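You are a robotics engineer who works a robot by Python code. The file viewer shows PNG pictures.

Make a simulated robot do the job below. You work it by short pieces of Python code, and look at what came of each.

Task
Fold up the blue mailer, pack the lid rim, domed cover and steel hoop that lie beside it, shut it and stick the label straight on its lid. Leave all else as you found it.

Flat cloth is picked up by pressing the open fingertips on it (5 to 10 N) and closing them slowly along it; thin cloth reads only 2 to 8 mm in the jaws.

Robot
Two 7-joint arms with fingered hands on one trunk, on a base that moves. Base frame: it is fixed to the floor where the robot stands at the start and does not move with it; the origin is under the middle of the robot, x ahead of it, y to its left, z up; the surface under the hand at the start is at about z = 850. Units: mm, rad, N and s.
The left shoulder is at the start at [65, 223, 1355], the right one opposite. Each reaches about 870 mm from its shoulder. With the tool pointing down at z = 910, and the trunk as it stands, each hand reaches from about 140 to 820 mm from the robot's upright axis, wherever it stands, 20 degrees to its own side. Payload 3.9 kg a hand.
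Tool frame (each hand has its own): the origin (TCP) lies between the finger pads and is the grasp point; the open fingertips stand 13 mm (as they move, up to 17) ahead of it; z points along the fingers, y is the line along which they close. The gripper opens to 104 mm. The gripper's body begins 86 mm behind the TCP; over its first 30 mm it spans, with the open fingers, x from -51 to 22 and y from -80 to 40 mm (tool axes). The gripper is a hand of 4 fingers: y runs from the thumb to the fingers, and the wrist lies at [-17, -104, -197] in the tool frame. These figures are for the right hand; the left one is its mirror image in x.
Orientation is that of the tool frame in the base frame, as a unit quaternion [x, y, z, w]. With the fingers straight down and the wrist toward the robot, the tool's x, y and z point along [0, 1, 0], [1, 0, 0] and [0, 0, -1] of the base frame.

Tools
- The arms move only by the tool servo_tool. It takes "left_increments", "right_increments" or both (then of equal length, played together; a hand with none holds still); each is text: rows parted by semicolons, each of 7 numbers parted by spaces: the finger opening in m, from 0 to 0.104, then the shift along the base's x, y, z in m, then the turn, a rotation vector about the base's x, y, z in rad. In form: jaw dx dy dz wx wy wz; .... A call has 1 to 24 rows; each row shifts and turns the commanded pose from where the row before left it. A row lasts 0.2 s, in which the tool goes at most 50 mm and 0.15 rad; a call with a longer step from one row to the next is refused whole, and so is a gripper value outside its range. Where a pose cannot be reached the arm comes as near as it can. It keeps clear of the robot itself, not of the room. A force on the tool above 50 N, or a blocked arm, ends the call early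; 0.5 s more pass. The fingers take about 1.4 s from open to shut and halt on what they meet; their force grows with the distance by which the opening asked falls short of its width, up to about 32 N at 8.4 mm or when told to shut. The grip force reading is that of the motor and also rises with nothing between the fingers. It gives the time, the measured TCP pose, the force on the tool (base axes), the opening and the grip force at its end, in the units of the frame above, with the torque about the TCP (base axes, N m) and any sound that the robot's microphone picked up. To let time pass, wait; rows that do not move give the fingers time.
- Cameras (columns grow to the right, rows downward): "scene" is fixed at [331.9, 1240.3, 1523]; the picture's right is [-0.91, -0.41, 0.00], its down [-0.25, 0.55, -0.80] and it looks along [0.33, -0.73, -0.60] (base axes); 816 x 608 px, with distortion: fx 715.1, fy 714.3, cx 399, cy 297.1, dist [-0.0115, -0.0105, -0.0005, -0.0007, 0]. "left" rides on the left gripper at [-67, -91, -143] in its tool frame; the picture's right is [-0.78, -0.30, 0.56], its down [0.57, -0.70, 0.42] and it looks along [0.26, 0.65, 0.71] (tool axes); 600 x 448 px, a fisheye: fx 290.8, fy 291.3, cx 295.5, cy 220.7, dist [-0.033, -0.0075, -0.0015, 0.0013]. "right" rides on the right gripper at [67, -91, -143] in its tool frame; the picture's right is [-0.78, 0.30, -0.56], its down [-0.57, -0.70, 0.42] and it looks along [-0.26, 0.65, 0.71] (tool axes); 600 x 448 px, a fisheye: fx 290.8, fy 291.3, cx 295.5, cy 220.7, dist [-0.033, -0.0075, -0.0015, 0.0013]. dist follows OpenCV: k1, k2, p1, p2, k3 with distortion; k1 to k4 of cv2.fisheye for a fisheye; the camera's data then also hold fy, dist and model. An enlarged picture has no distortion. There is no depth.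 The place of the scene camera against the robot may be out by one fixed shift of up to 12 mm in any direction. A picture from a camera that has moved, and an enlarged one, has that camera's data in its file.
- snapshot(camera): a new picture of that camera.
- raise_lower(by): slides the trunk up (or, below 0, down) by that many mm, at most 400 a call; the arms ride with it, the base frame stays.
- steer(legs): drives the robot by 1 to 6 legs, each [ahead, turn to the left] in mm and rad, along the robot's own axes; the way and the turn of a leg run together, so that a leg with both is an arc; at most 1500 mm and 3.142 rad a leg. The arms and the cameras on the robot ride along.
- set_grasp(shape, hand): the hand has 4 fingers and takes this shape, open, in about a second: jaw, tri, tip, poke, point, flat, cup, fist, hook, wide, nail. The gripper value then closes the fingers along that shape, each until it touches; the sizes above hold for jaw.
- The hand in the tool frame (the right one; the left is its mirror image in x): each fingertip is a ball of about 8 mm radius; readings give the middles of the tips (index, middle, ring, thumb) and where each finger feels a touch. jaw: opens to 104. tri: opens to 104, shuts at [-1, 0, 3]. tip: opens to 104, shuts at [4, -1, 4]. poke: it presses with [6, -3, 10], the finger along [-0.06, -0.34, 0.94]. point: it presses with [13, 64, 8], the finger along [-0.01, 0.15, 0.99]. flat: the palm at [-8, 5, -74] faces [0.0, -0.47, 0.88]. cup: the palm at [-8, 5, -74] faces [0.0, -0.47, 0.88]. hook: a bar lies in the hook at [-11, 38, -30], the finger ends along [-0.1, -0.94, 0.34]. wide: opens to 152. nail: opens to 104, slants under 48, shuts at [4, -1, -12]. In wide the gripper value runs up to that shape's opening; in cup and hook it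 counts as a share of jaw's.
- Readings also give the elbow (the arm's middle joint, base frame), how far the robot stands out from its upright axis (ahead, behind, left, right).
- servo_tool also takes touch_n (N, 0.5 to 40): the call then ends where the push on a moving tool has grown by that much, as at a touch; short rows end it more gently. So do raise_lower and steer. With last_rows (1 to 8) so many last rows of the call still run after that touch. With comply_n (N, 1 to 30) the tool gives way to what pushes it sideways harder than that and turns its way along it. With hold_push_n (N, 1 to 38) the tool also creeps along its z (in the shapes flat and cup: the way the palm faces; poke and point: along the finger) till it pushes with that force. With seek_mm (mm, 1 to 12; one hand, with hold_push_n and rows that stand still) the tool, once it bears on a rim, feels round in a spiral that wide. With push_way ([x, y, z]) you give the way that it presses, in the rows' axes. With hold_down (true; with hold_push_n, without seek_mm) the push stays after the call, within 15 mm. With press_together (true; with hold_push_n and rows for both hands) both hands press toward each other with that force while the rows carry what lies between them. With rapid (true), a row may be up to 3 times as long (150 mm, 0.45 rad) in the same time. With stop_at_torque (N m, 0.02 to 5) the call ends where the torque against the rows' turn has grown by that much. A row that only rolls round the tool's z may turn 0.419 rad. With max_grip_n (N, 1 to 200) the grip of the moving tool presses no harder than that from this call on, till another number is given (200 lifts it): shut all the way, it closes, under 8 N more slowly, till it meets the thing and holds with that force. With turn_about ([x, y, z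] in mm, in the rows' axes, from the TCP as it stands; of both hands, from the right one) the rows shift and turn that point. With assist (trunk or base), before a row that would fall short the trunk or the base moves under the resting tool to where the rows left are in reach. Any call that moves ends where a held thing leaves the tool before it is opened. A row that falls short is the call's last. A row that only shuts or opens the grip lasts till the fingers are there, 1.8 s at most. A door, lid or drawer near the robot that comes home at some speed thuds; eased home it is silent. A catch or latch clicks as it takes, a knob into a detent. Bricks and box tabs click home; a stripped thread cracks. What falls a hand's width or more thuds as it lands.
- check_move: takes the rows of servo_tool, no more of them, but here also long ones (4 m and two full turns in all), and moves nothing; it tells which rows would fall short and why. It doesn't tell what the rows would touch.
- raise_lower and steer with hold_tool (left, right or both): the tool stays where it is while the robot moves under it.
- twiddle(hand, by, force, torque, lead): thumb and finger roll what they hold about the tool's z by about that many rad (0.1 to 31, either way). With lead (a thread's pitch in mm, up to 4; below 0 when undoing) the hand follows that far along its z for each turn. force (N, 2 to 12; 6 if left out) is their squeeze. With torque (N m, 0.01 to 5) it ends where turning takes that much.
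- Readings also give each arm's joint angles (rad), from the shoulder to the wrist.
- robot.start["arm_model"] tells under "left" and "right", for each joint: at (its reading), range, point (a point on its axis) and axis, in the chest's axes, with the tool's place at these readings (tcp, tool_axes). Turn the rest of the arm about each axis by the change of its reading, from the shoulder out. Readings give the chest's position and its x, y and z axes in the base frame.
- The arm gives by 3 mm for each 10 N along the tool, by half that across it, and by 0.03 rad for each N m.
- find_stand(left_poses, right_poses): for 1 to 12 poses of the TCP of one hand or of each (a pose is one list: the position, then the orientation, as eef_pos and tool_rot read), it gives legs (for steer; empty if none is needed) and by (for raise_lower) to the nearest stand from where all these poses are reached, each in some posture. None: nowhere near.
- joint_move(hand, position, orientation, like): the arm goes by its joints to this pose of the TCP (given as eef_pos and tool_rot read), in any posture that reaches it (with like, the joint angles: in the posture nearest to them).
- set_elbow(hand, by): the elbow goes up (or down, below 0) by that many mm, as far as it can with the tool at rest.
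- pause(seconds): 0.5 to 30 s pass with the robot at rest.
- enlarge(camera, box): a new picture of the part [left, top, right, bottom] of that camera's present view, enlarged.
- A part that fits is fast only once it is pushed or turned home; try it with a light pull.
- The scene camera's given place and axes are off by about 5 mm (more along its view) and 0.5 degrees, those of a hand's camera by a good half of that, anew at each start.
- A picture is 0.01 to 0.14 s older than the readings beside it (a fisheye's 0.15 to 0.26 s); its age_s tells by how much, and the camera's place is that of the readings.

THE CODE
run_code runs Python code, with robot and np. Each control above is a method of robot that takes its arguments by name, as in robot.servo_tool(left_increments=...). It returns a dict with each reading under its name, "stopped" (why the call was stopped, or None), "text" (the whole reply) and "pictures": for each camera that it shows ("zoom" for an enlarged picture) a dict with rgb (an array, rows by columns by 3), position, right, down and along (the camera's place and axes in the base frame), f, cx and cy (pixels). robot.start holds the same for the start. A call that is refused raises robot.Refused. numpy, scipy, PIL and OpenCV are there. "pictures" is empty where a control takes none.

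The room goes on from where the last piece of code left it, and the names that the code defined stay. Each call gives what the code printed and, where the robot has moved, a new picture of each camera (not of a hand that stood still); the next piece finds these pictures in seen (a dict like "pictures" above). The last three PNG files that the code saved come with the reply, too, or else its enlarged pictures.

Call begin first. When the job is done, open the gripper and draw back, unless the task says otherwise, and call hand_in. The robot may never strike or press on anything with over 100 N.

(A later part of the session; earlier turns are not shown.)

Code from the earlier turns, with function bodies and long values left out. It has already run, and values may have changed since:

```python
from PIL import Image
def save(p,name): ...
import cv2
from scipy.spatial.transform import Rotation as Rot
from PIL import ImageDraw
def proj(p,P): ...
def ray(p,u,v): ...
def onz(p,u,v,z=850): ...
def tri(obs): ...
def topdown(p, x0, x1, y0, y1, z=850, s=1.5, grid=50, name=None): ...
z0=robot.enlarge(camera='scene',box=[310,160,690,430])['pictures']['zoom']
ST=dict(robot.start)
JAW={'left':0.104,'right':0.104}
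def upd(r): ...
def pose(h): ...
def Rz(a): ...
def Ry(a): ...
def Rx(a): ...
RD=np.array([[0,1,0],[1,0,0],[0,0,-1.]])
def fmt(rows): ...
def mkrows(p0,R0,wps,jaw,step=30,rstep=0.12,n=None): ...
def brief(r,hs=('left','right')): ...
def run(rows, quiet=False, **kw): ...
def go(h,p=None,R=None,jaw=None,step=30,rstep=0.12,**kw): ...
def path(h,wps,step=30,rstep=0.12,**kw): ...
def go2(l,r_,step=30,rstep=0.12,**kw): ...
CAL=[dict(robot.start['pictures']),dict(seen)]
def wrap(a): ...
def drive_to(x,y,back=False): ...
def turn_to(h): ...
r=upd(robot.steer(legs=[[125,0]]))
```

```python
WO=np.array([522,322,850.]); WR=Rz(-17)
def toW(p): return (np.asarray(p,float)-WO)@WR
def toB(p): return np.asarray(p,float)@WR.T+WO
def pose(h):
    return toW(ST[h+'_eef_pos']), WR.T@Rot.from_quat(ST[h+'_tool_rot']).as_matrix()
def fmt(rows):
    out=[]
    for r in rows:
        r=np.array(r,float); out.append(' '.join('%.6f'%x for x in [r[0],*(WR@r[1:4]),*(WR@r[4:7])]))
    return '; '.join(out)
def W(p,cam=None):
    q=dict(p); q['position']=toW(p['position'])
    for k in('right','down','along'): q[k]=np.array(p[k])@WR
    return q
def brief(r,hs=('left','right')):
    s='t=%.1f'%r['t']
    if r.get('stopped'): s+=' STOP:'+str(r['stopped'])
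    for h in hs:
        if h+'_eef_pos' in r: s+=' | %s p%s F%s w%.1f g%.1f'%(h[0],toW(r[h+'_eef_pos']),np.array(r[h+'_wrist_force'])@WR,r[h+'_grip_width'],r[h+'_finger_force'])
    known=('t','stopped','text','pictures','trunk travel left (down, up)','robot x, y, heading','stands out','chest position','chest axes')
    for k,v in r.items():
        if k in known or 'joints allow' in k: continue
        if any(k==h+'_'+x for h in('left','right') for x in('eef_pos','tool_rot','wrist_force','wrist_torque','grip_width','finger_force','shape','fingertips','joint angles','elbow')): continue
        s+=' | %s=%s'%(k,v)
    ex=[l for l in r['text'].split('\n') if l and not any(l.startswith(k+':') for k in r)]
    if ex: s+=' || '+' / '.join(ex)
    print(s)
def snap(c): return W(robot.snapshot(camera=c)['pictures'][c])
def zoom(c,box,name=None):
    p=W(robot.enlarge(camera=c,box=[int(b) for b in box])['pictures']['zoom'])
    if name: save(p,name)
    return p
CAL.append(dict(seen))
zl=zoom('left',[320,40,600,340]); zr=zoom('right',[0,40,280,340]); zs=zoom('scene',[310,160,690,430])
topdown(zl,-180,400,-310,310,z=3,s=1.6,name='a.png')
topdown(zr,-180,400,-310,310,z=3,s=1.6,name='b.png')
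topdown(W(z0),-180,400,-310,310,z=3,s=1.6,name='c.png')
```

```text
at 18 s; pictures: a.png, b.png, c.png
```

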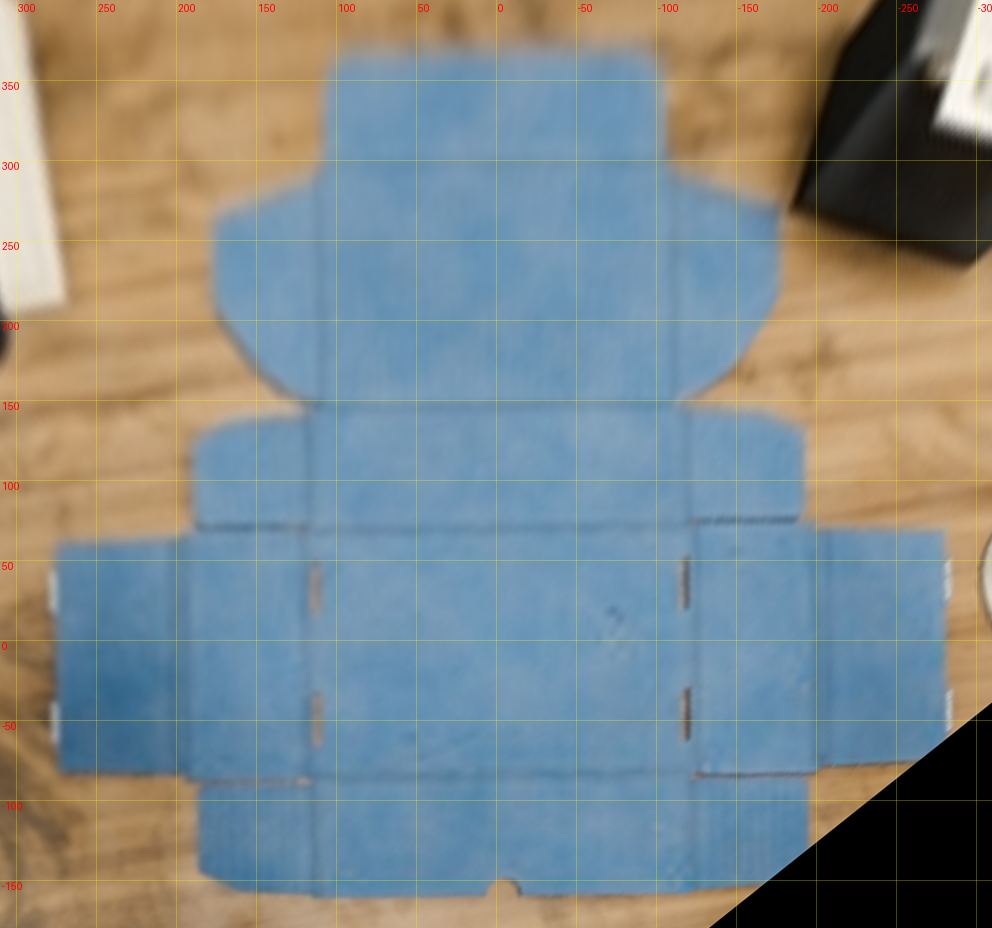

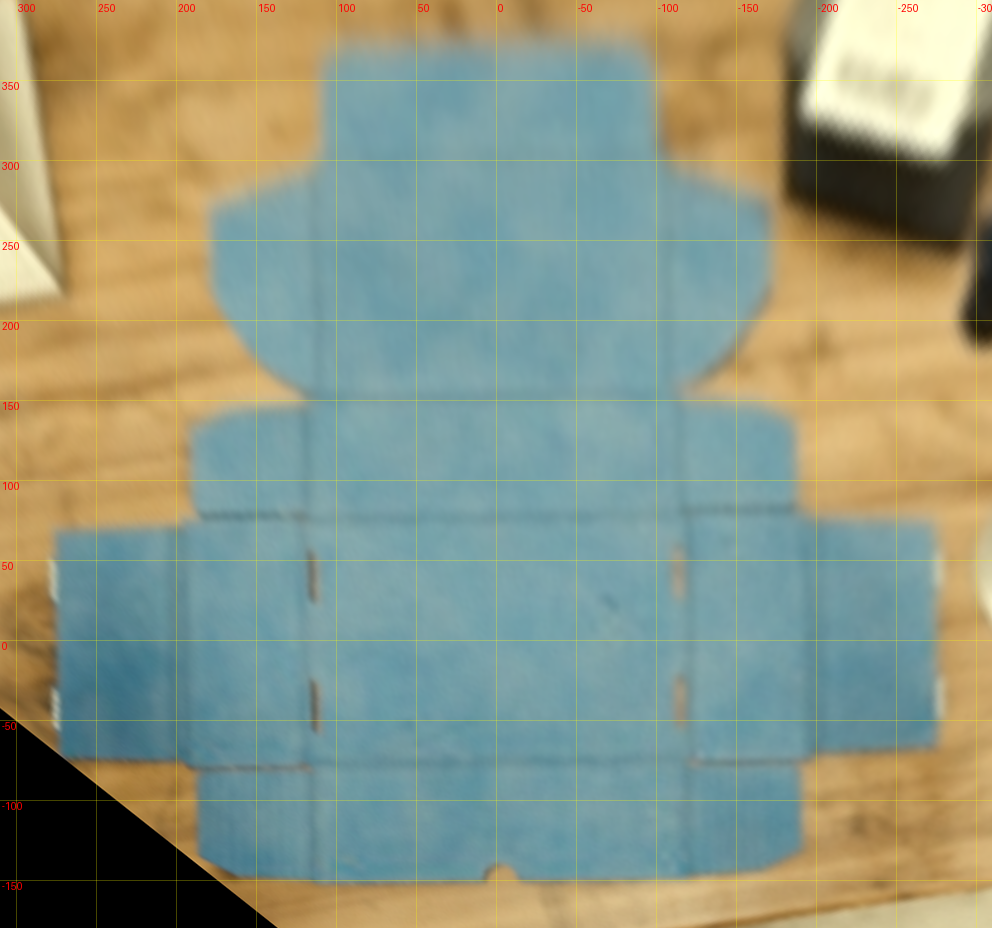

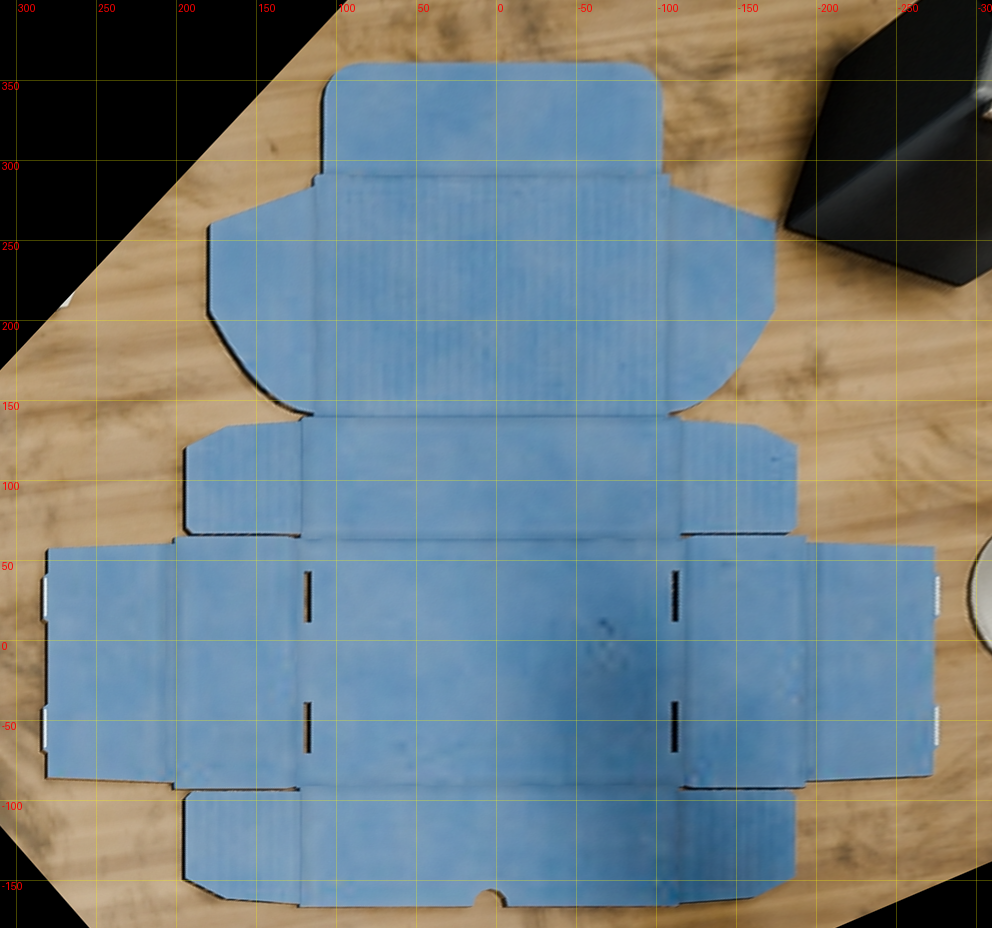

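```python
r=upd(robot.set_grasp(shape='nail',hand='left')); print(r['left_fingertips'],r['left_grip_width'])
r=go('left',[-20,340,90],Rz(17)@RD,jaw=0.040)
print(r['left_fingertips'])
def zoomat(P,half=60,name='a.png',cam='scene'):
    p=snap(cam); u,v=proj(p,P); H,Wd=p['rgb'].shape[:2]
    hw=half; hh=half*H/Wd
    u=np.clip(u,hw,Wd-hw); v=np.clip(v,hh,H-hh)
    return zoom(cam,[u-hw,v-hh,u+hw,v+hh],name)
z=zoomat(pose('left')[0]+[0,0,30],90)
```

```text
[[-12.3, 58.3, 3.2], [10.9, -3.1, -44.4], [29.9, -7.0, -50.6], [-0.2, -59.7, 1.1]] 98.1
t=20.8 | l p[-20.6 338.2  91.9] F[ 0.2 -0.4  0.4] w40.1 g0.0
[[-10.2, 26.0, -11.9], [11.3, -3.8, -46.1], [30.2, -6.7, -54.4], [-0.7, -28.4, -13.5]]
at 21 s; pictures: scene, left, a.png
```

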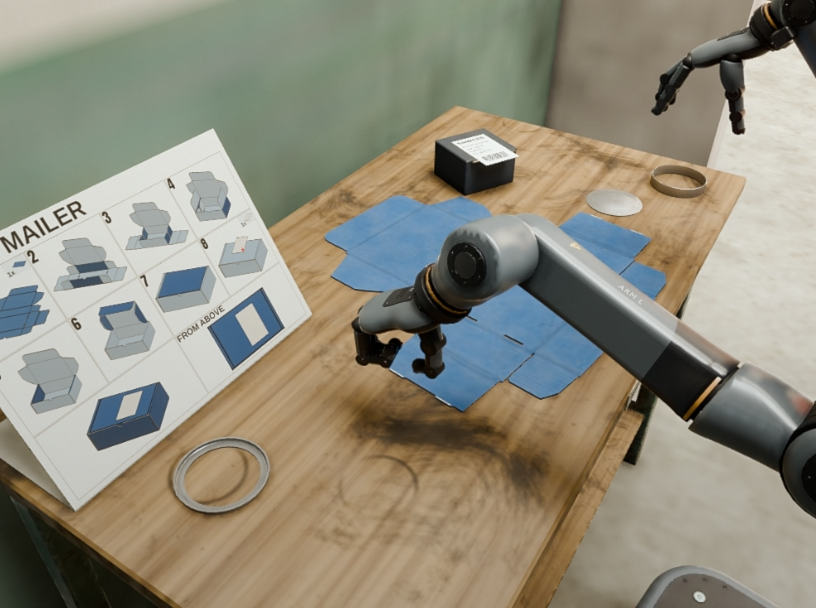

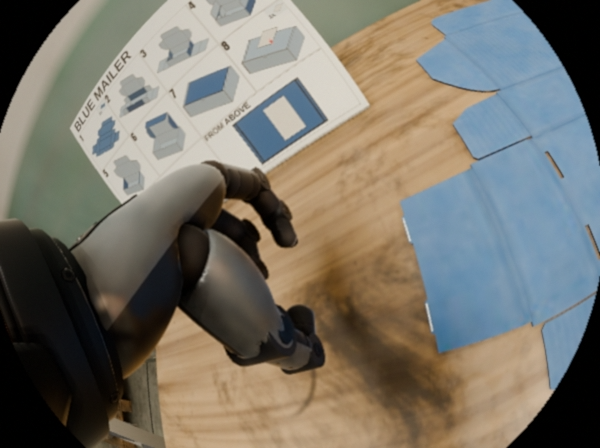

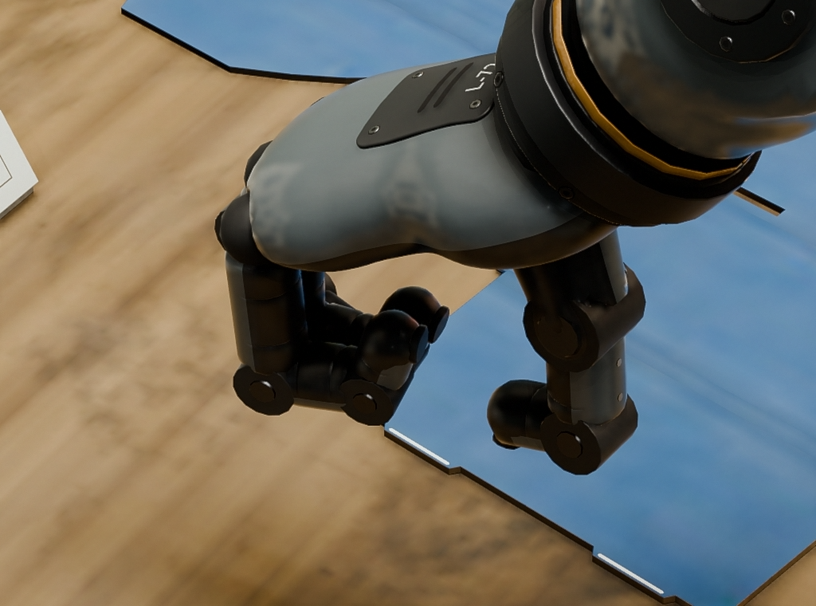

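```python
r=go('left',[-20,350,25],RD,jaw=0.040)
r=go('left',[-20,350,-12],RD,step=2,touch_n=2)
print(r['left_fingertips'],r['left_tool_rot'])
print(r['text'])
z=zoomat(pose('left')[0]+[0,0,15],68)
```

```text
t=21.9 | l p[-19.3 350.4  25.1] F[0.4 0.8 0.4] w40.1 g0.0
t=25.7 STOP:stopped in row 16 (left hand): the force on the tool changed by as much as was asked; the commanded pose now lies on the row's line, as far along as the tool got | l p[-19.3 351.4  -4.5] F[-0.2  0.1  2.9] w39.7 g0.0 | left_touch=[[-13.4, 22.0, -4.2], None, None, None] | stopped in row 16 (left hand)=the force on the tool changed by as much as was asked; the commanded pose now lies on the row's line, as far along as the tool got
[[-10.2, 26.0, -11.9], [11.3, -3.8, -46.1], [30.2, -6.7, -54.4], [0.3, -28.8, -13.1]] [0.803, 0.596, 0.0, -0.001]
t: 25.7
left_eef_pos: [606.3, 663.7, 845.5]
left_tool_rot: [0.803, 0.596, 0.0, -0.001]
left_wrist_force: [-0.2, 0.2, 2.9]
left_wrist_torque: [-0.02, -0.02, -0.04]
left_grip_width: 39.7
left_finger_force: 0.0
left_shape: nail
left_fingertips: [[-10.2, 26.0, -11.9], [11.3, -3.8, -46.1], [30.2, -6.7, -54.4], [0.3, -28.8, -13.1]]
left_touch: [[-13.4, 22.0, -4.2], -, -, -]
left_joint angles: [-0.127, 0.342, -0.047, 1.677, 0.298, -0.888, 0.058]
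left_elbow: [167.0, 753.8, 1081.1]
right_eef_pos: [353.9, 124.7, 1101.4]
right_tool_rot: [0.803, 0.595, -0.002, -0.001]
right_wrist_force: [0.3, -0.1, 1.2]
right_wrist_torque: [-0.01, 0.02, -0.02]
right_grip_width: 103.9
right_finger_force: 0.1
right_shape: jaw
right_fingertips: [[11.8, 59.1, 2.7], [-11.3, 60.6, 4.4], [-35.3, 59.7, 0.3], [0.5, -60.8, 0.9]]
right_joint angles: [-0.122, -0.005, -0.19, 2.508, -0.113, -1.756, 0.082]
right_elbow: [14.7, 240.1, 1064.9]
left joints allow a turn about the tool's z of: [3.316, -1.222]
trunk travel left (down, up): [-808.0, 132.0]
robot x, y, heading: [16.0, 465.5, -0.294]
stands out: [574.0, 236.0, 412.0, 282.0]
chest position: [16.4, 467.4, 1354.8]
chest axes: [[0.9565, -0.2918, 0.0001], [0.2918, 0.9565, 0.0001], [-0.0001, 0.0, 1.0]]
stopped in row 16 (left hand): the force on the tool changed by as much as was asked; the commanded pose now lies on the row's line, as far along as the tool got
at 26 s; pictures: scene, left, a.png
```

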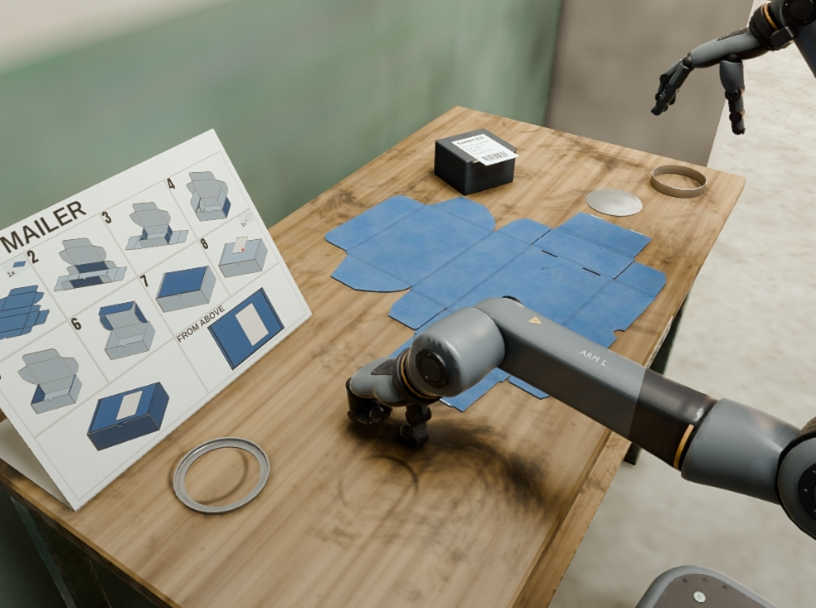

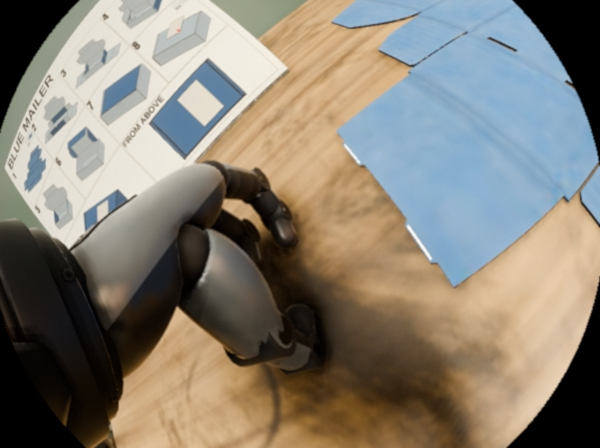

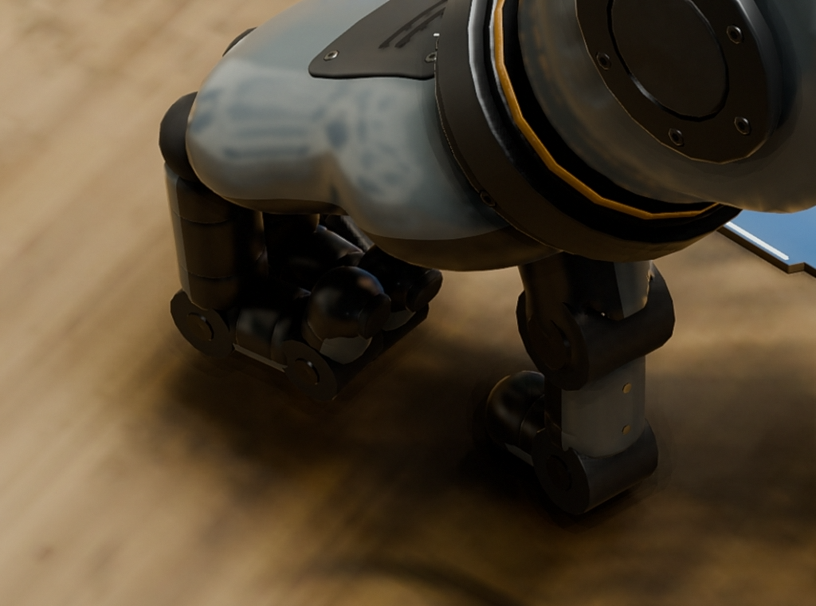

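```python
def brief(r,hs=('left','right')):
    s='t=%.1f'%r['t']
    if r.get('stopped'): s+=' STOP:'+str(r['stopped'])[:110]
    for h in hs:
        if h+'_eef_pos' in r: s+=' | %s p%s F%s w%.1f g%.1f'%(h[0],toW(r[h+'_eef_pos']),np.array(r[h+'_wrist_force'])@WR,r[h+'_grip_width'],r[h+'_finger_force'])
    known=('t','stopped','text','pictures','trunk travel left (down, up)','robot x, y, heading','stands out','chest position','chest axes')
    for k,v in r.items():
        if k in known or 'joints allow' in k or k.startswith('stopped'): continue
        if any(k==h+'_'+x for h in('left','right') for x in('eef_pos','tool_rot','wrist_force','wrist_torque','grip_width','finger_force','shape','fingertips','joint angles','elbow')): continue
        s+=' | %s=%s'%(k,v)
    ex=[l for l in r['text'].split('\n') if l and not any(l.startswith(k+':') for k in r)]
    if ex: s+=' || '+' / '.join(ex)
    print(s)
def shape(h,s):
    r=upd(robot.set_grasp(shape=s,hand=h)); JAW[h]=0.104 if s!='wide' else 0.152; print(h,s,r[h+'_fingertips'],r[h+'_grip_width'],r['stopped']); return r
go('left',[-20,350,60],RD)
go('left',[-200,400,120],Rz(20)@RD)
shape('right','nail')
Rv=Rz(26)@Rx(30)@RD
r=go('right',[-30,20,150],Rv,jaw=0.040)
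print(r['right_fingertips'])
z=zoomat(pose('right')[0]+[0,0,15],68,'a.png')
r=go('right',jaw=0.015); print(r['right_fingertips'])
z2=zoomat(pose('right')[0]+[0,0,15],68,'b.png')
```

```text
t=26.6 | l p[-21.8 350.4  59.8] F[ 0.3  0.3 -0.2] w40.9 g0.0
t=28.6 | l p[-198.5  401.   120.3] F[-0.   0.1  0. ] w40.9 g0.3
right nail [[11.0, 57.6, 2.2], [-11.5, -2.7, -44.7], [-29.9, -7.9, -48.0], [0.5, -60.8, 0.9]] 98.1 None
t=32.0 | r p[-30.1  21.5 150.4] F[0.6 0.3 0.9] w40.3 g0.0
[[9.4, 27.5, -12.0], [-11.2, -4.6, -46.7], [-30.3, -7.1, -53.9], [1.3, -28.9, -13.0]]
t=33.6 | r p[-29.5  20.9 149.5] F[-0.6  0.1  0.7] w12.5 g0.1 | left_mean force=[0.02, 0.3, -0.12] | right_mean force=[-0.11, 0.21, -0.13]
[[8.6, 12.8, -11.9], [-11.2, -3.5, -46.4], [-30.3, -7.1, -53.9], [0.9, -14.2, -14.2]]
at 34 s; pictures: scene, right, left, a.png, b.png
```

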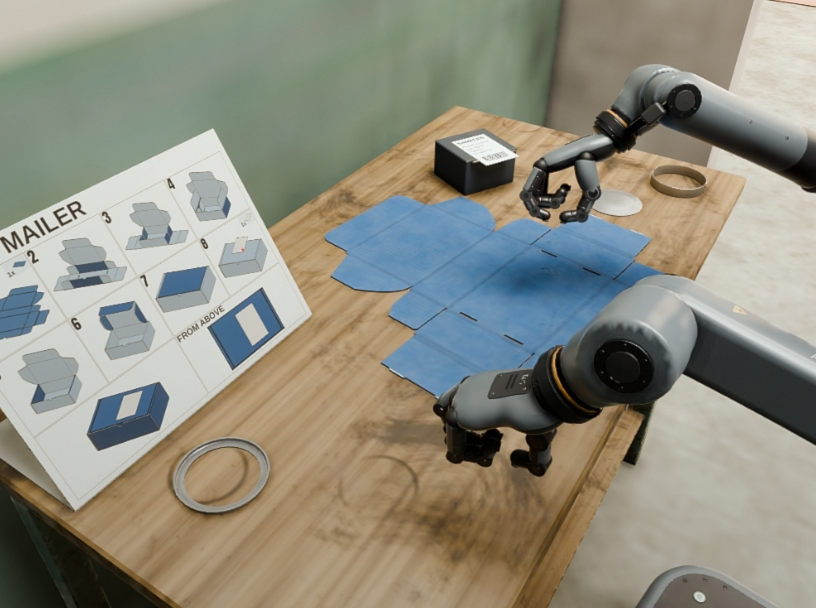

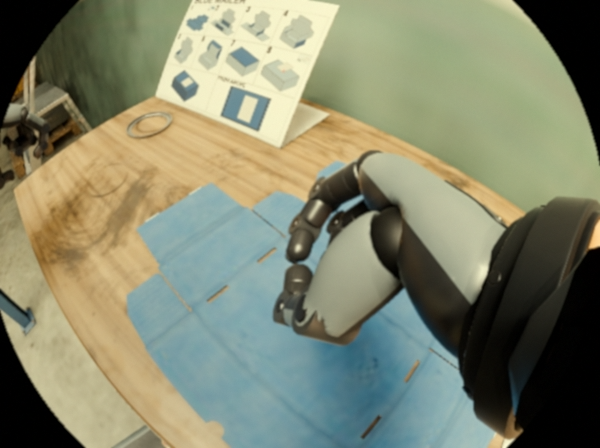

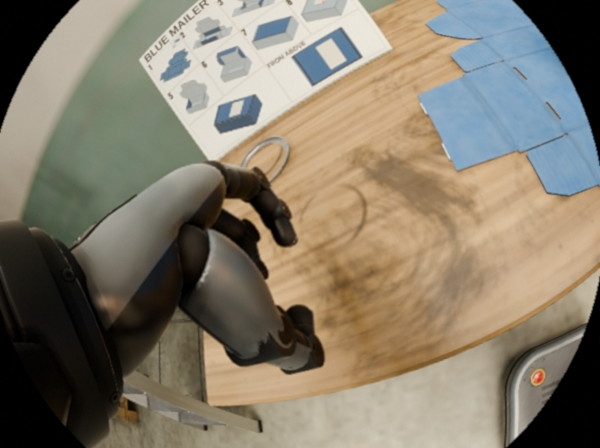

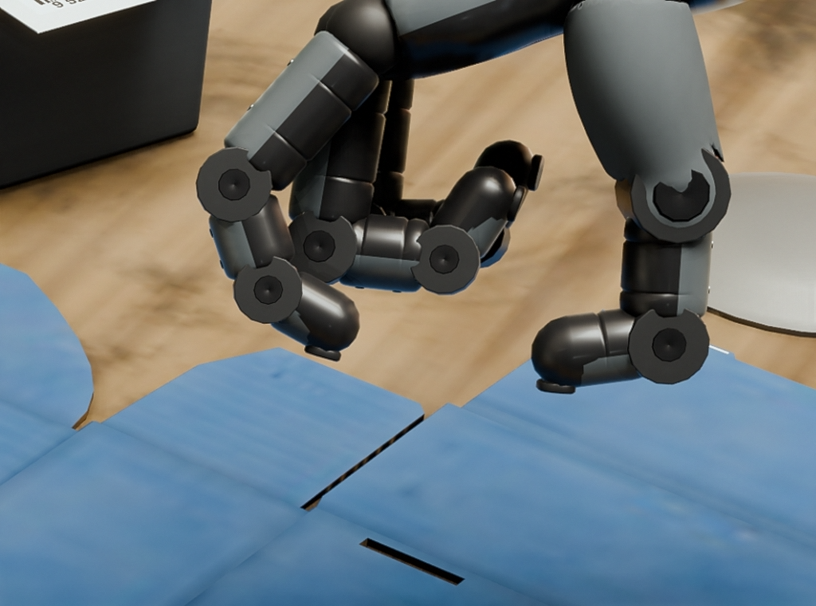

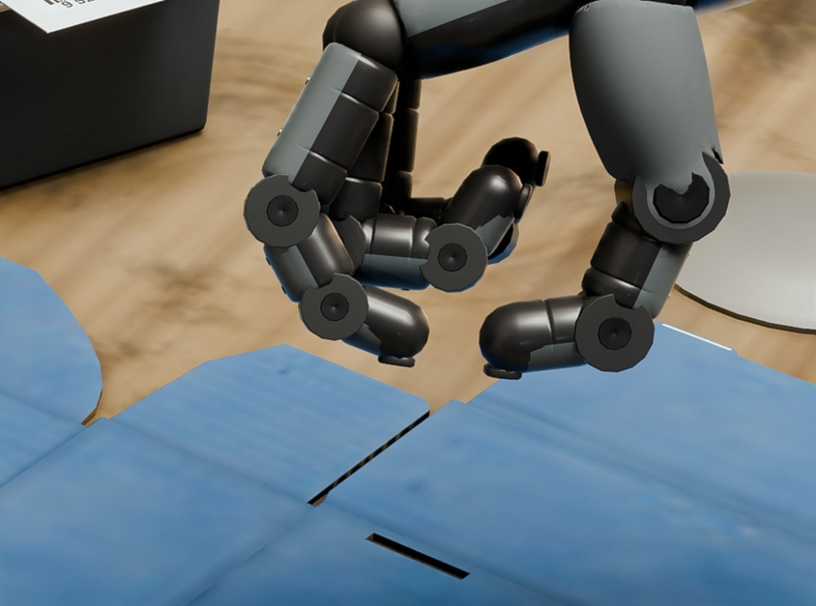

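```python
CP={'left':[],'right':[]}
go('right',[-60,-260,200],RD,jaw=0.04,quiet=True)
def grab(h):
    robot.pause(seconds=0.5); CP[h].append(snap(h))
for p,R in [([-60,380,120],RD),([0,250,120],Rz(-45)@RD),([20,150,100],Rz(-85)@RD),([-60,300,180],Rz(20)@RD),([-60,150,160],Rz(-20)@Ry(20)@RD),([0,320,60],Rz(-30)@Rx(-20)@RD)]:
    go('left',p,R,quiet=True); grab('left')
go('left',[-200,400,150],Rz(20)@RD,quiet=True)
for p,R in [([-60,-300,150],RD),([0,-200,120],Rz(45)@RD),([20,-100,100],Rz(85)@RD),([-60,-100,180],Rz(-20)@RD),([-60,100,160],Rz(20)@Ry(20)@RD),([-40,120,70],Rz(50)@Rx(20)@RD)]:
    go('right',p,R,quiet=True); grab('right')
go('right',[-100,-280,200],RD)
ims=[p['rgb'] for p in CP['left']]+[p['rgb'] for p in CP['right']]
M=np.vstack([np.hstack(ims[i:i+4]) for i in (0,4,8)])
Image.fromarray(M).resize((1200,672)).save('a.png')
```

```text
t=72.6 | r p[ -99.6 -278.   200.4] F[0.7 0.3 0.1] w39.7 g0.0
at 73 s; pictures: scene, right, left, a.png
```

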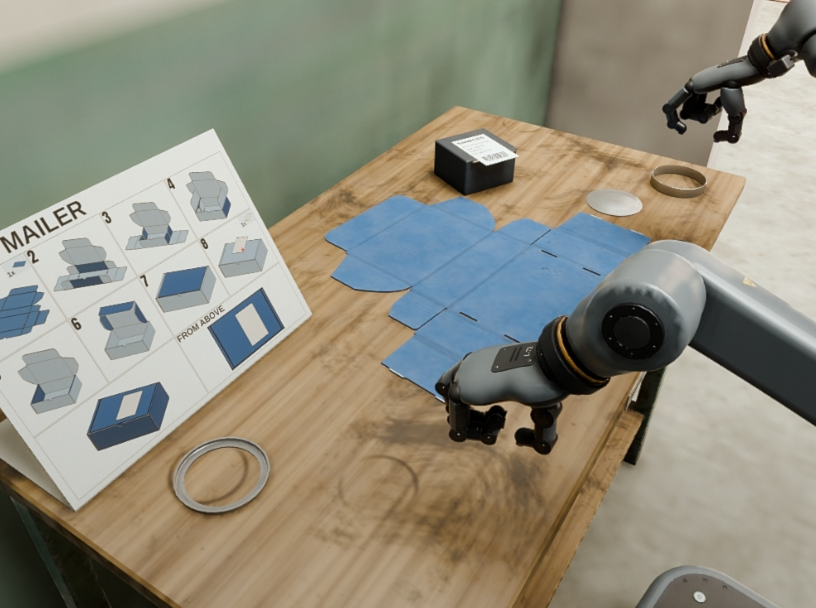

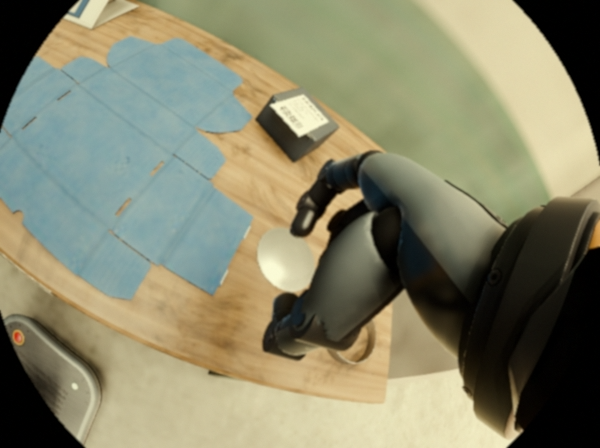

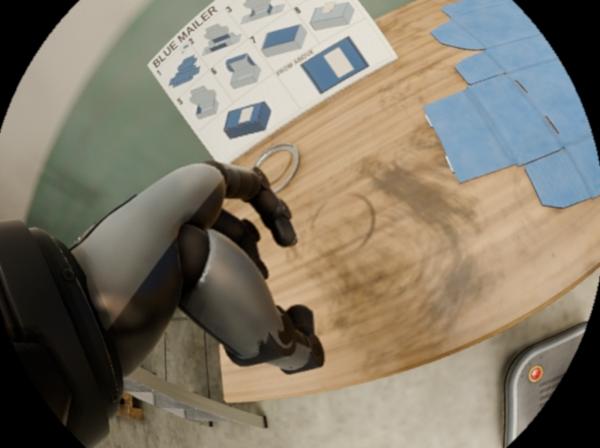

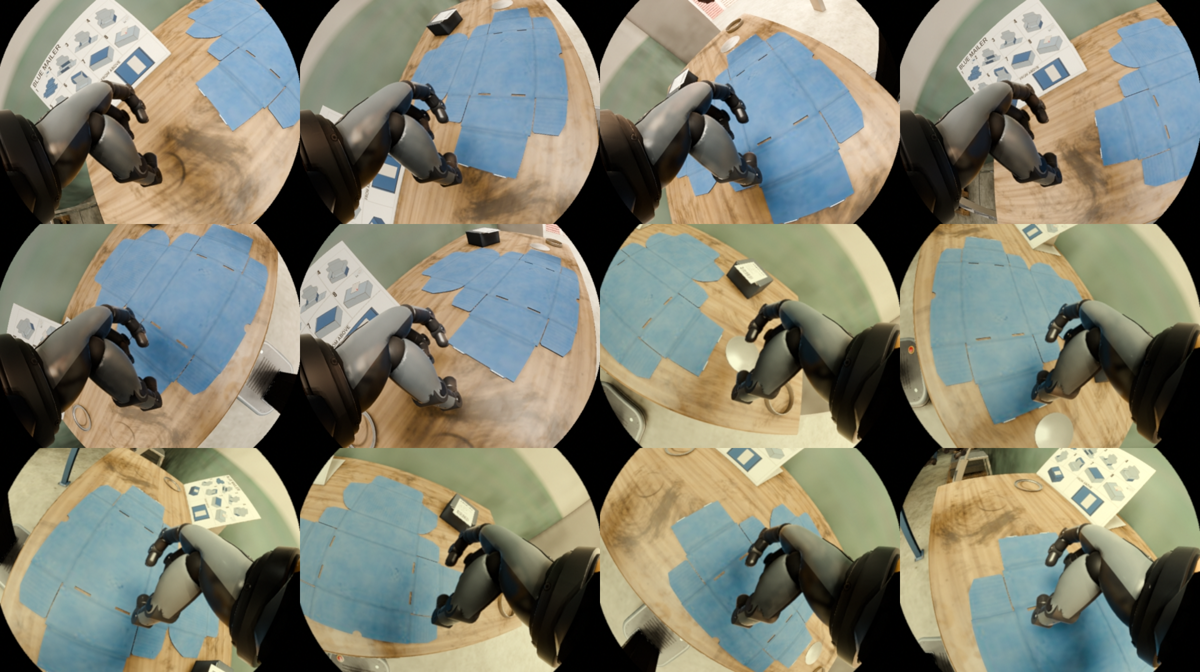

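```python
from scipy.optimize import least_squares
from scipy import ndimage as ndi
def corr(p,d):
    q=dict(p); A=np.stack([p['right'],p['down'],p['along']],1)
    q['position']=p['position']+A@d[:3]; A2=A@Rot.from_rotvec(d[3:]*1e-3).as_matrix()
    q['right'],q['down'],q['along']=A2[:,0],A2[:,1],A2[:,2]; return q
def blue(p,z=2.7,s=1.5,ext=(-200,400,-320,320)):
    im=np.array(topdown(p,*ext,z=z,s=s,grid=0)).astype(np.float32)
    b=(im[...,2]-im[...,0]); 
    return b,im
S=1.5; ext=(-200,400,-320,320)
Z0=W(z0)
ref,refim=blue(Z0)
refm=ndi.gaussian_filter(np.clip((ref-0)/50,0,1),1.5).astype(np.float32)
pts=cv2.goodFeaturesToTrack(refm,80,0.08,20,blockSize=9)[:,0]
def px2w(u,v): return np.array([ext[1]-v/S,ext[3]-u/S,2.7])
obs=[]
DC={'left':np.zeros(6),'right':np.zeros(6),'scene':np.zeros(6)}
def match():
    obs=[]
    for h in CP:
        for i,p in enumerate(CP[h]):
            pc=corr(p,DC[h]); b,im=blue(pc)
            lo,hi=np.percentile(b,15),np.percentile(b,90)
            bm=np.clip((b+45)/110,0,1).astype(np.float32)
            rm=ndi.gaussian_filter(np.clip((ref+45)/110,0,1),1.5).astype(np.float32)
            for j,(u,v) in enumerate(pts):
                u=int(u);v=int(v);w=18;m=26
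                if min(u,v)<w+m or u>ref.shape[1]-w-m-1 or v>ref.shape[0]-w-m-1: continue
                P=px2w(u,v)
                if np.linalg.norm(P-p['position'])>520: continue
                res=cv2.matchTemplate(bm[v-w-m:v+w+m+1,u-w-m:u+w+m+1],rm[v-w:v+w+1,u-w:u+w+1],cv2.TM_CCOEFF_NORMED)
                _,mx,_,(a,c)=cv2.minMaxLoc(res)
                if mx<0.88 or a in(0,2*m) or c in(0,2*m): continue
                da=(res[c,a-1]-res[c,a+1])/(2*(res[c,a-1]-2*mx+res[c,a+1])); dc=(res[c-1,a]-res[c+1,a])/(2*(res[c-1,a]-2*mx+res[c+1,a]))
                Q=px2w(u+a+da-m,v+c+dc-m)
                uv=proj(pc,Q)
                if np.hypot(uv[0]-295,uv[1]-221)>290: continue
                obs.append((h,i,j,uv,proj(Z0,P)))
    return obs
obs=match(); print(len(pts),len(obs))
def resid(x):
    D={'left':x[:6],'right':x[6:12],'scene':x[12:18]}
    zs=corr(Z0,D['scene']); out=[]
    pcs={(h,i):corr(p,D[h]) for h in CP for i,p in enumerate(CP[h])}
    for h,i,j,uv,uz in obs:
        d=(uz[0]-zs['cx'])/zs['f']*zs['right']+(uz[1]-zs['cy'])/zs['f']*zs['down']+zs['along']
        P=zs['position']+d*(2.7-zs['position'][2])/d[2]
        out+=list((proj(pcs[h,i],P)-uv)/0.7)
    out+=list(x[:12]/np.array([2.5,2.5,2.5,5,5,5]*2))+list(x[12:]/np.array([8,8,10,9,9,9]))
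    return np.array(out)
sol=least_squares(resid,np.zeros(18),loss='soft_l1'); x=sol.x
print(x.reshape(3,6)); rr=resid(x)[:-18]*0.7; print(np.percentile(np.abs(rr),[50,80,95]), np.percentile(np.abs(resid(np.zeros(18))[:-18]*.7),[50,80,95]))
DC={'left':x[:6],'right':x[6:12],'scene':x[12:18]}
```

```text
42 239
[[  2.5  -4.7   0.2   0.3  -5.7   4.7]
 [  1.6   3.   -5.   -0.7   2.8   0.6]
 [  4.  -12.   17.3  -5.   -6.8  -5.7]]
[ 0.6  1.4 11.9] [ 5.4  9.1 13.2]
at 73 s; pictures: none, as the robot has not moved
```

```python
Z0raw=W(z0)
Z0=corr(Z0raw,DC['scene']); ref,refim=blue(Z0)
refm=ndi.gaussian_filter(np.clip((ref-0)/50,0,1),1.5).astype(np.float32)
pts=cv2.goodFeaturesToTrack(refm,80,0.08,20,blockSize=9)[:,0]
obs=match(); Z0=Z0raw
x0=x.copy()
for it in range(3):
    e=np.abs(resid(x)[:-18]*0.7).reshape(-1,2).max(1); obs=[o for o,k in zip(obs,e) if k<(4,2.5,2)[it]]
    x=least_squares(resid,x,loss='soft_l1').x
print(len(obs)); print(x.reshape(3,6)); print(np.percentile(np.abs(resid(x)[:-18]*.7),[50,80,95]))
DC={'left':x[:6],'right':x[6:12],'scene':x[12:18]}
def snap(c): return corr(W(robot.snapshot(camera=c)['pictures'][c]),DC[c])
def zoom(c,box,name=None):
    p=corr(W(robot.enlarge(camera=c,box=[int(b) for b in box])['pictures']['zoom']),DC[c])
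    if name: save(p,name)
    return p
def tips(h):
    p,R=pose(h); return np.array(ST[h+'_fingertips'])@R.T+p
def mark(p,P,name=None,r=8,col=(255,0,0)):
    I=Image.fromarray(p['rgb']);D=ImageDraw.Draw(I)
    for Q in P:
        u,v=proj(p,Q); k=r*p['f']/np.linalg.norm(Q-p['position'])
        D.ellipse([u-k,v-k,u+k,v+k],outline=col)
    if name:I.save(name)
    return I
Z0=corr(Z0raw,DC['scene'])
topdown(Z0,-180,400,-310,310,z=2.7,s=1.6,name='a.png')
z=zoomat(pose('right')[0],68,None); mark(z,tips('right'),'b.png')
z=zoomat(pose('left')[0],90,None); mark(z,tips('left'),'c.png')
```

```text
230
[[ 3.3 -3.6  0.7  2.8 -6.2  3.2]
 [ 2.6  2.7 -5.6 -2.4  0.3  1.5]
 [ 3.2 -9.7 20.6 -3.1 -5.8 -7. ]]
[0.4 0.9 1.4]
at 73 s; pictures: a.png, b.png, c.png
```

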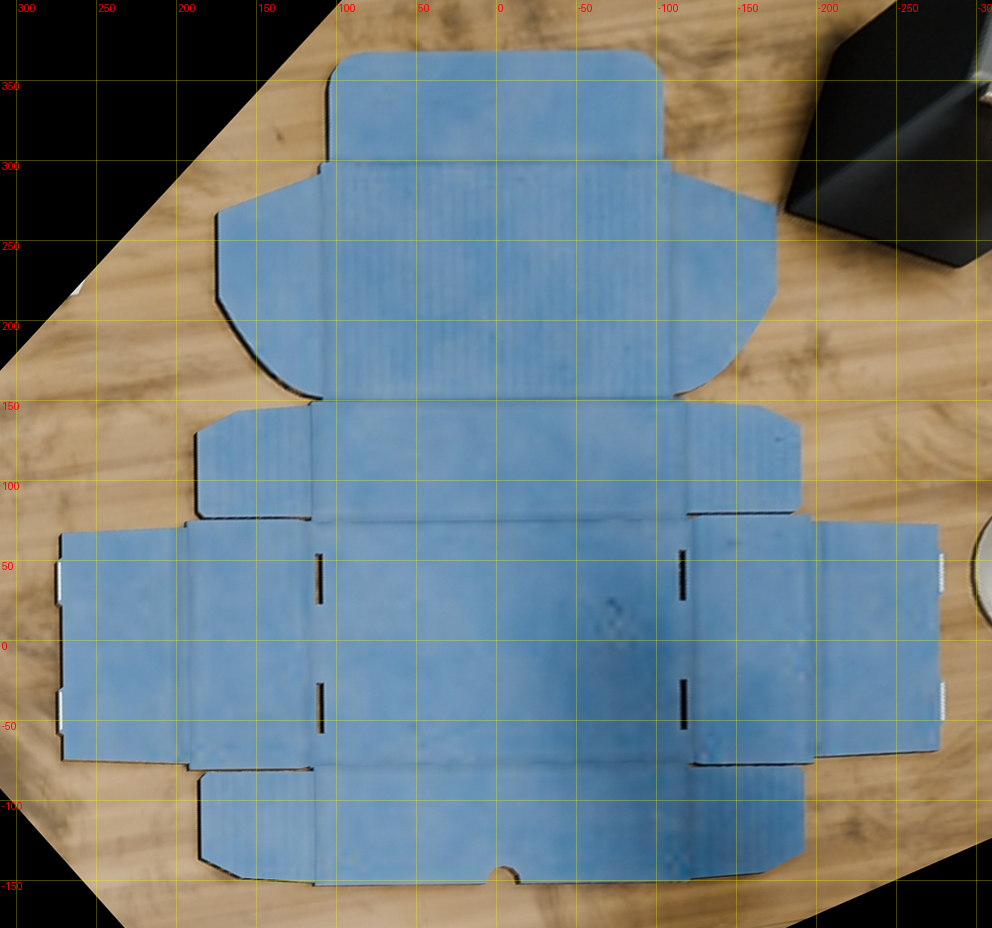

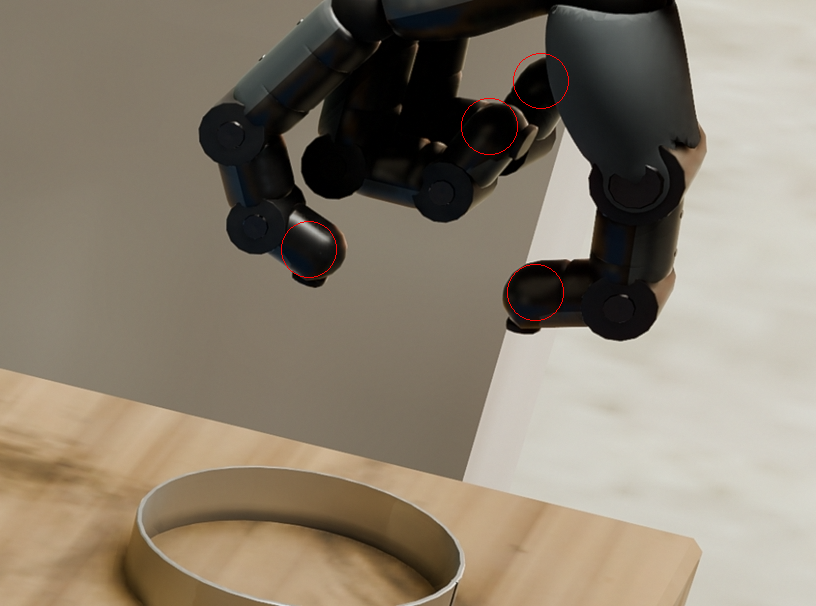

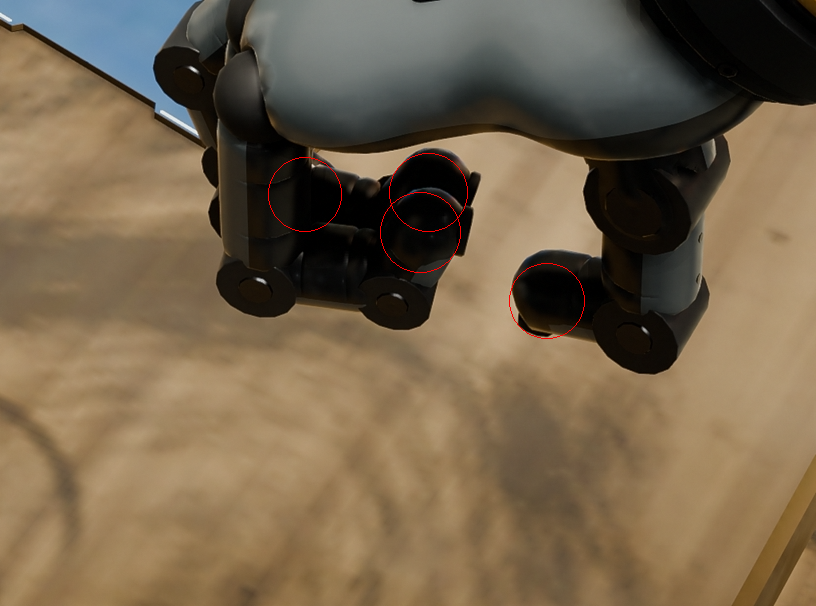

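```python
def still(h,n=3,jaw=None,**kw):
    j=JAW[h] if jaw is None else jaw
    return run({h:[[j,0,0,0,0,0,0]]*n},**kw)
def tcp_for(P,R,tp): return np.array(P,float)-R@np.array(tp,float)
shape('right','jaw')
Rr=Rz(75)@RD
go('right',[10,-25,120],Rr,jaw=0.09,quiet=True)
go('right',[10,-25,25],Rr,quiet=True)
r=go('right',[10,-25,8],Rr,step=3,touch_n=3)
r=still('right',4,hold_push_n=10,hold_down=True)
Rl=Ry(-5)@RD
NT=np.array([-0.5,-24.3,-5.7])
go('left',tcp_for([-162,50,80],Rl,NT),Rl,jaw=0.04,quiet=True)
go('left',tcp_for([-162,50,10],Rl,NT),Rl,quiet=True)
r=go('left',tcp_for([-162,50,-5],Rl,NT),Rl,step=1.5,touch_n=1.5)
print(tips('left'))
z=zoomat(tips('left')[3],68,'a.png')
```

```text
right jaw [[11.8, 57.8, 3.9], [-11.7, 52.6, 4.1], [-33.8, 50.3, 2.8], [0.5, -58.6, 1.7]] 97.3 None
t=79.1 STOP:stopped in row 5 (right hand): the force on the tool changed by as much as was asked; the commanded pose now l | r p[ 10.8 -24.7  15.5] F[-0.7  0.4  1.2] w89.8 g0.0 | right_touch=[None, [-10.2, 53.8, 13.6], None, None]
t=80.3 | r p[ 11.8 -23.4  14.5] F[-1.5 -3.  10.6] w88.4 g0.1 | left_mean force=[0.16, 0.14, 0.14] | right_mean force=[-0.7, -0.98, 7.35] | right_still pressing with=10 | right_touch=[None, [-8.3, 54.3, 12.1], None, [0.6, -53.5, 10.0]]
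t=87.1 STOP:stopped in row 8 (left hand): the force on the tool changed by as much as was asked; the commanded pose now li | l p[-135.8   50.1   -2.7] F[-0.4  0.1 -0.9] w40.6 g0.1 | right_still pressing with=10 | right_touch=[None, [-8.8, 55.0, 11.9], None, [0.4, -54.0, 10.4]]
[[-110.2   39.4   12.1]
 [-143.4   61.4   42.9]
 [-146.9   80.4   50.9]
 [-165.6   50.6    7.9]]
at 87 s; pictures: scene, right, left, a.png
```

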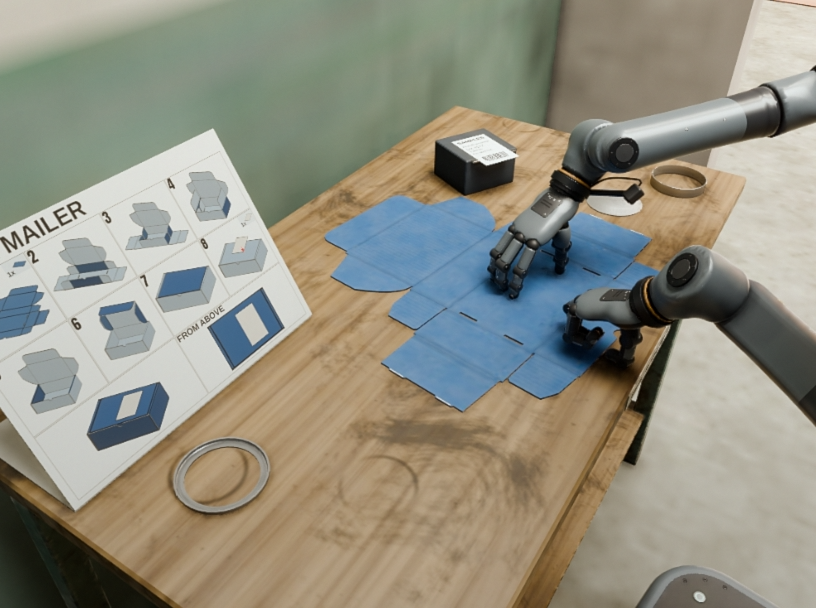

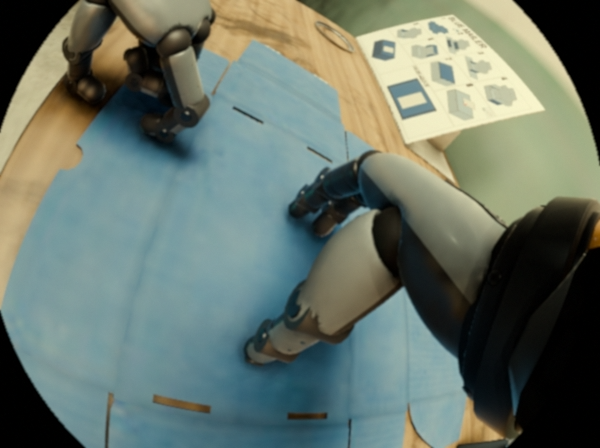

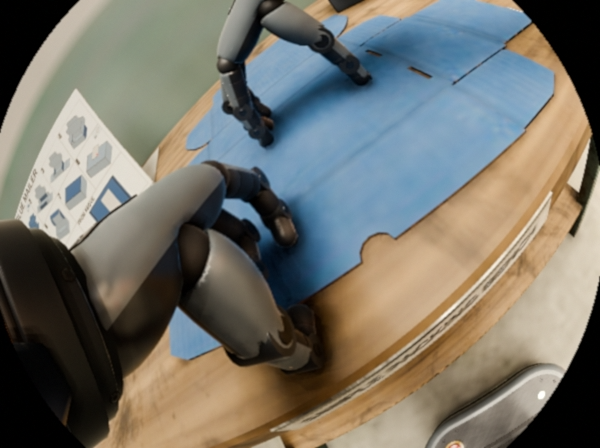

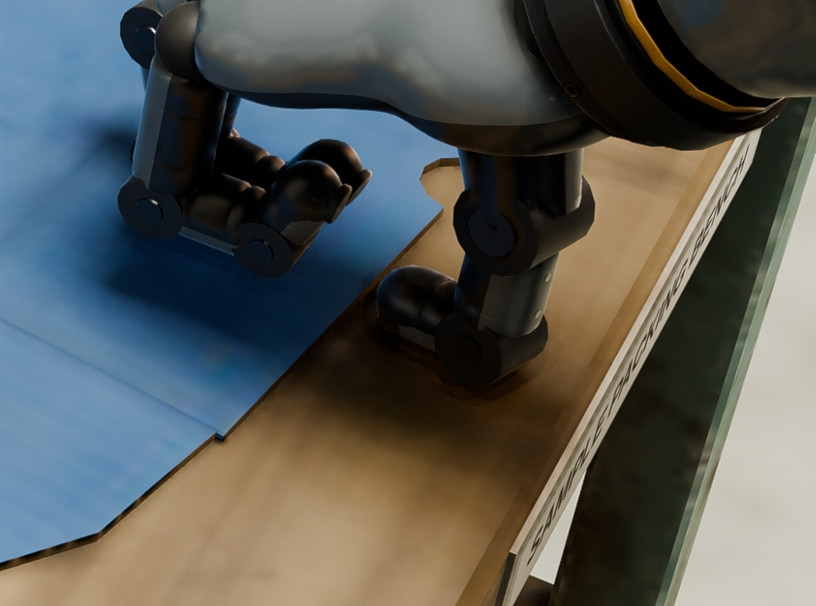

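```python
DOWN=[0,0,-1]
def slide(h,d,n,push=2,**kw):
    d=np.array(d,float)/n/1000
    return run({h:[[JAW[h],*d,0,0,0]]*n},hold_push_n=push,push_way=DOWN,**kw)
def touches(h):
    p,R=pose(h); t=ST.get(h+'_touch')
    return [None if x is None else R@np.array(x)+p for x in t] if t else None
def upd(r):
    for k in ('left_touch','right_touch'): ST.pop(k,None)
    for k,v in r.items():
        if k not in('pictures',): ST[k]=v
    return r
r=slide('left',[0,0,0],3); print(touches('left'))
for i in range(4):
    r=slide('left',[3,0,0],3); print(touches('left'),tips('left')[3])
z=zoomat(tips('left')[3],68,'a.png')
```

```text
t=87.9 | l p[-135.5   49.8   -3.1] F[-0.5 -0.3  2. ] w40.6 g0.0 | left_mean force=[0.12, 0.14, 2.05] | left_touch=[None, None, None, [-2.8, -31.3, -4.7]] | right_mean force=[-2.17, -1.89, 9.54] | right_still pressing with=10 | right_touch=[None, [-8.8, 55.1, 13.1], None, None]
[None, None, None, array([-167.1,   47.2,   -1. ])]
t=89.0 | l p[-132.3   49.2   -3.1] F[-1.2 -0.4  2.5] w41.2 g0.0 | left_touch=[None, None, None, [-1.9, -32.3, -5.3]] | right_still pressing with=10 | right_touch=[None, [-8.8, 54.7, 13.1], None, [0.0, -54.0, 10.2]]
[None, None, None, array([-164.9,   47.5,   -0.5])] [-163.4   49.     7.7]
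t=90.1 | l p[-131.1   50.4   -1.3] F[-0.6 -1.1  1.5] w40.4 g0.2 | left_touch=[None, None, None, [-1.3, -29.0, -3.5]] | right_still pressing with=10 | right_touch=[None, [-9.5, 54.0, 13.2], None, [-0.3, -53.5, 11.5]]
[None, None, None, array([-160.3,   49.3,   -0.2])] [-161.1   50.1    9.3]
t=91.2 | l p[-128.6   51.1   -2.1] F[-3.5 -1.4  2.8] w41.0 g0.0 | left_touch=[None, None, None, [1.8, -25.9, -4.6]] | right_still pressing with=10 | right_touch=[None, [-9.7, 55.2, 12.5], None, [0.3, -54.1, 11.1]]
[None, None, None, array([-154.8,   53. ,    0.4])] [-158.5   51.3    7.9]
t=92.3 | l p[-126.4   50.2   -0.7] F[-7.3  1.7  2.3] w41.3 g0.0 | left_touch=[None, None, None, [3.3, -25.7, -4.8]] | right_still pressing with=10 | right_touch=[None, [-9.0, 55.4, 11.9], None, [-0.7, -53.5, 10.6]]
[None, None, None, array([-152.4,   53.6,    2. ])] [-157.6   50.4    9.9]
at 92 s; pictures: scene, left, a.png
```

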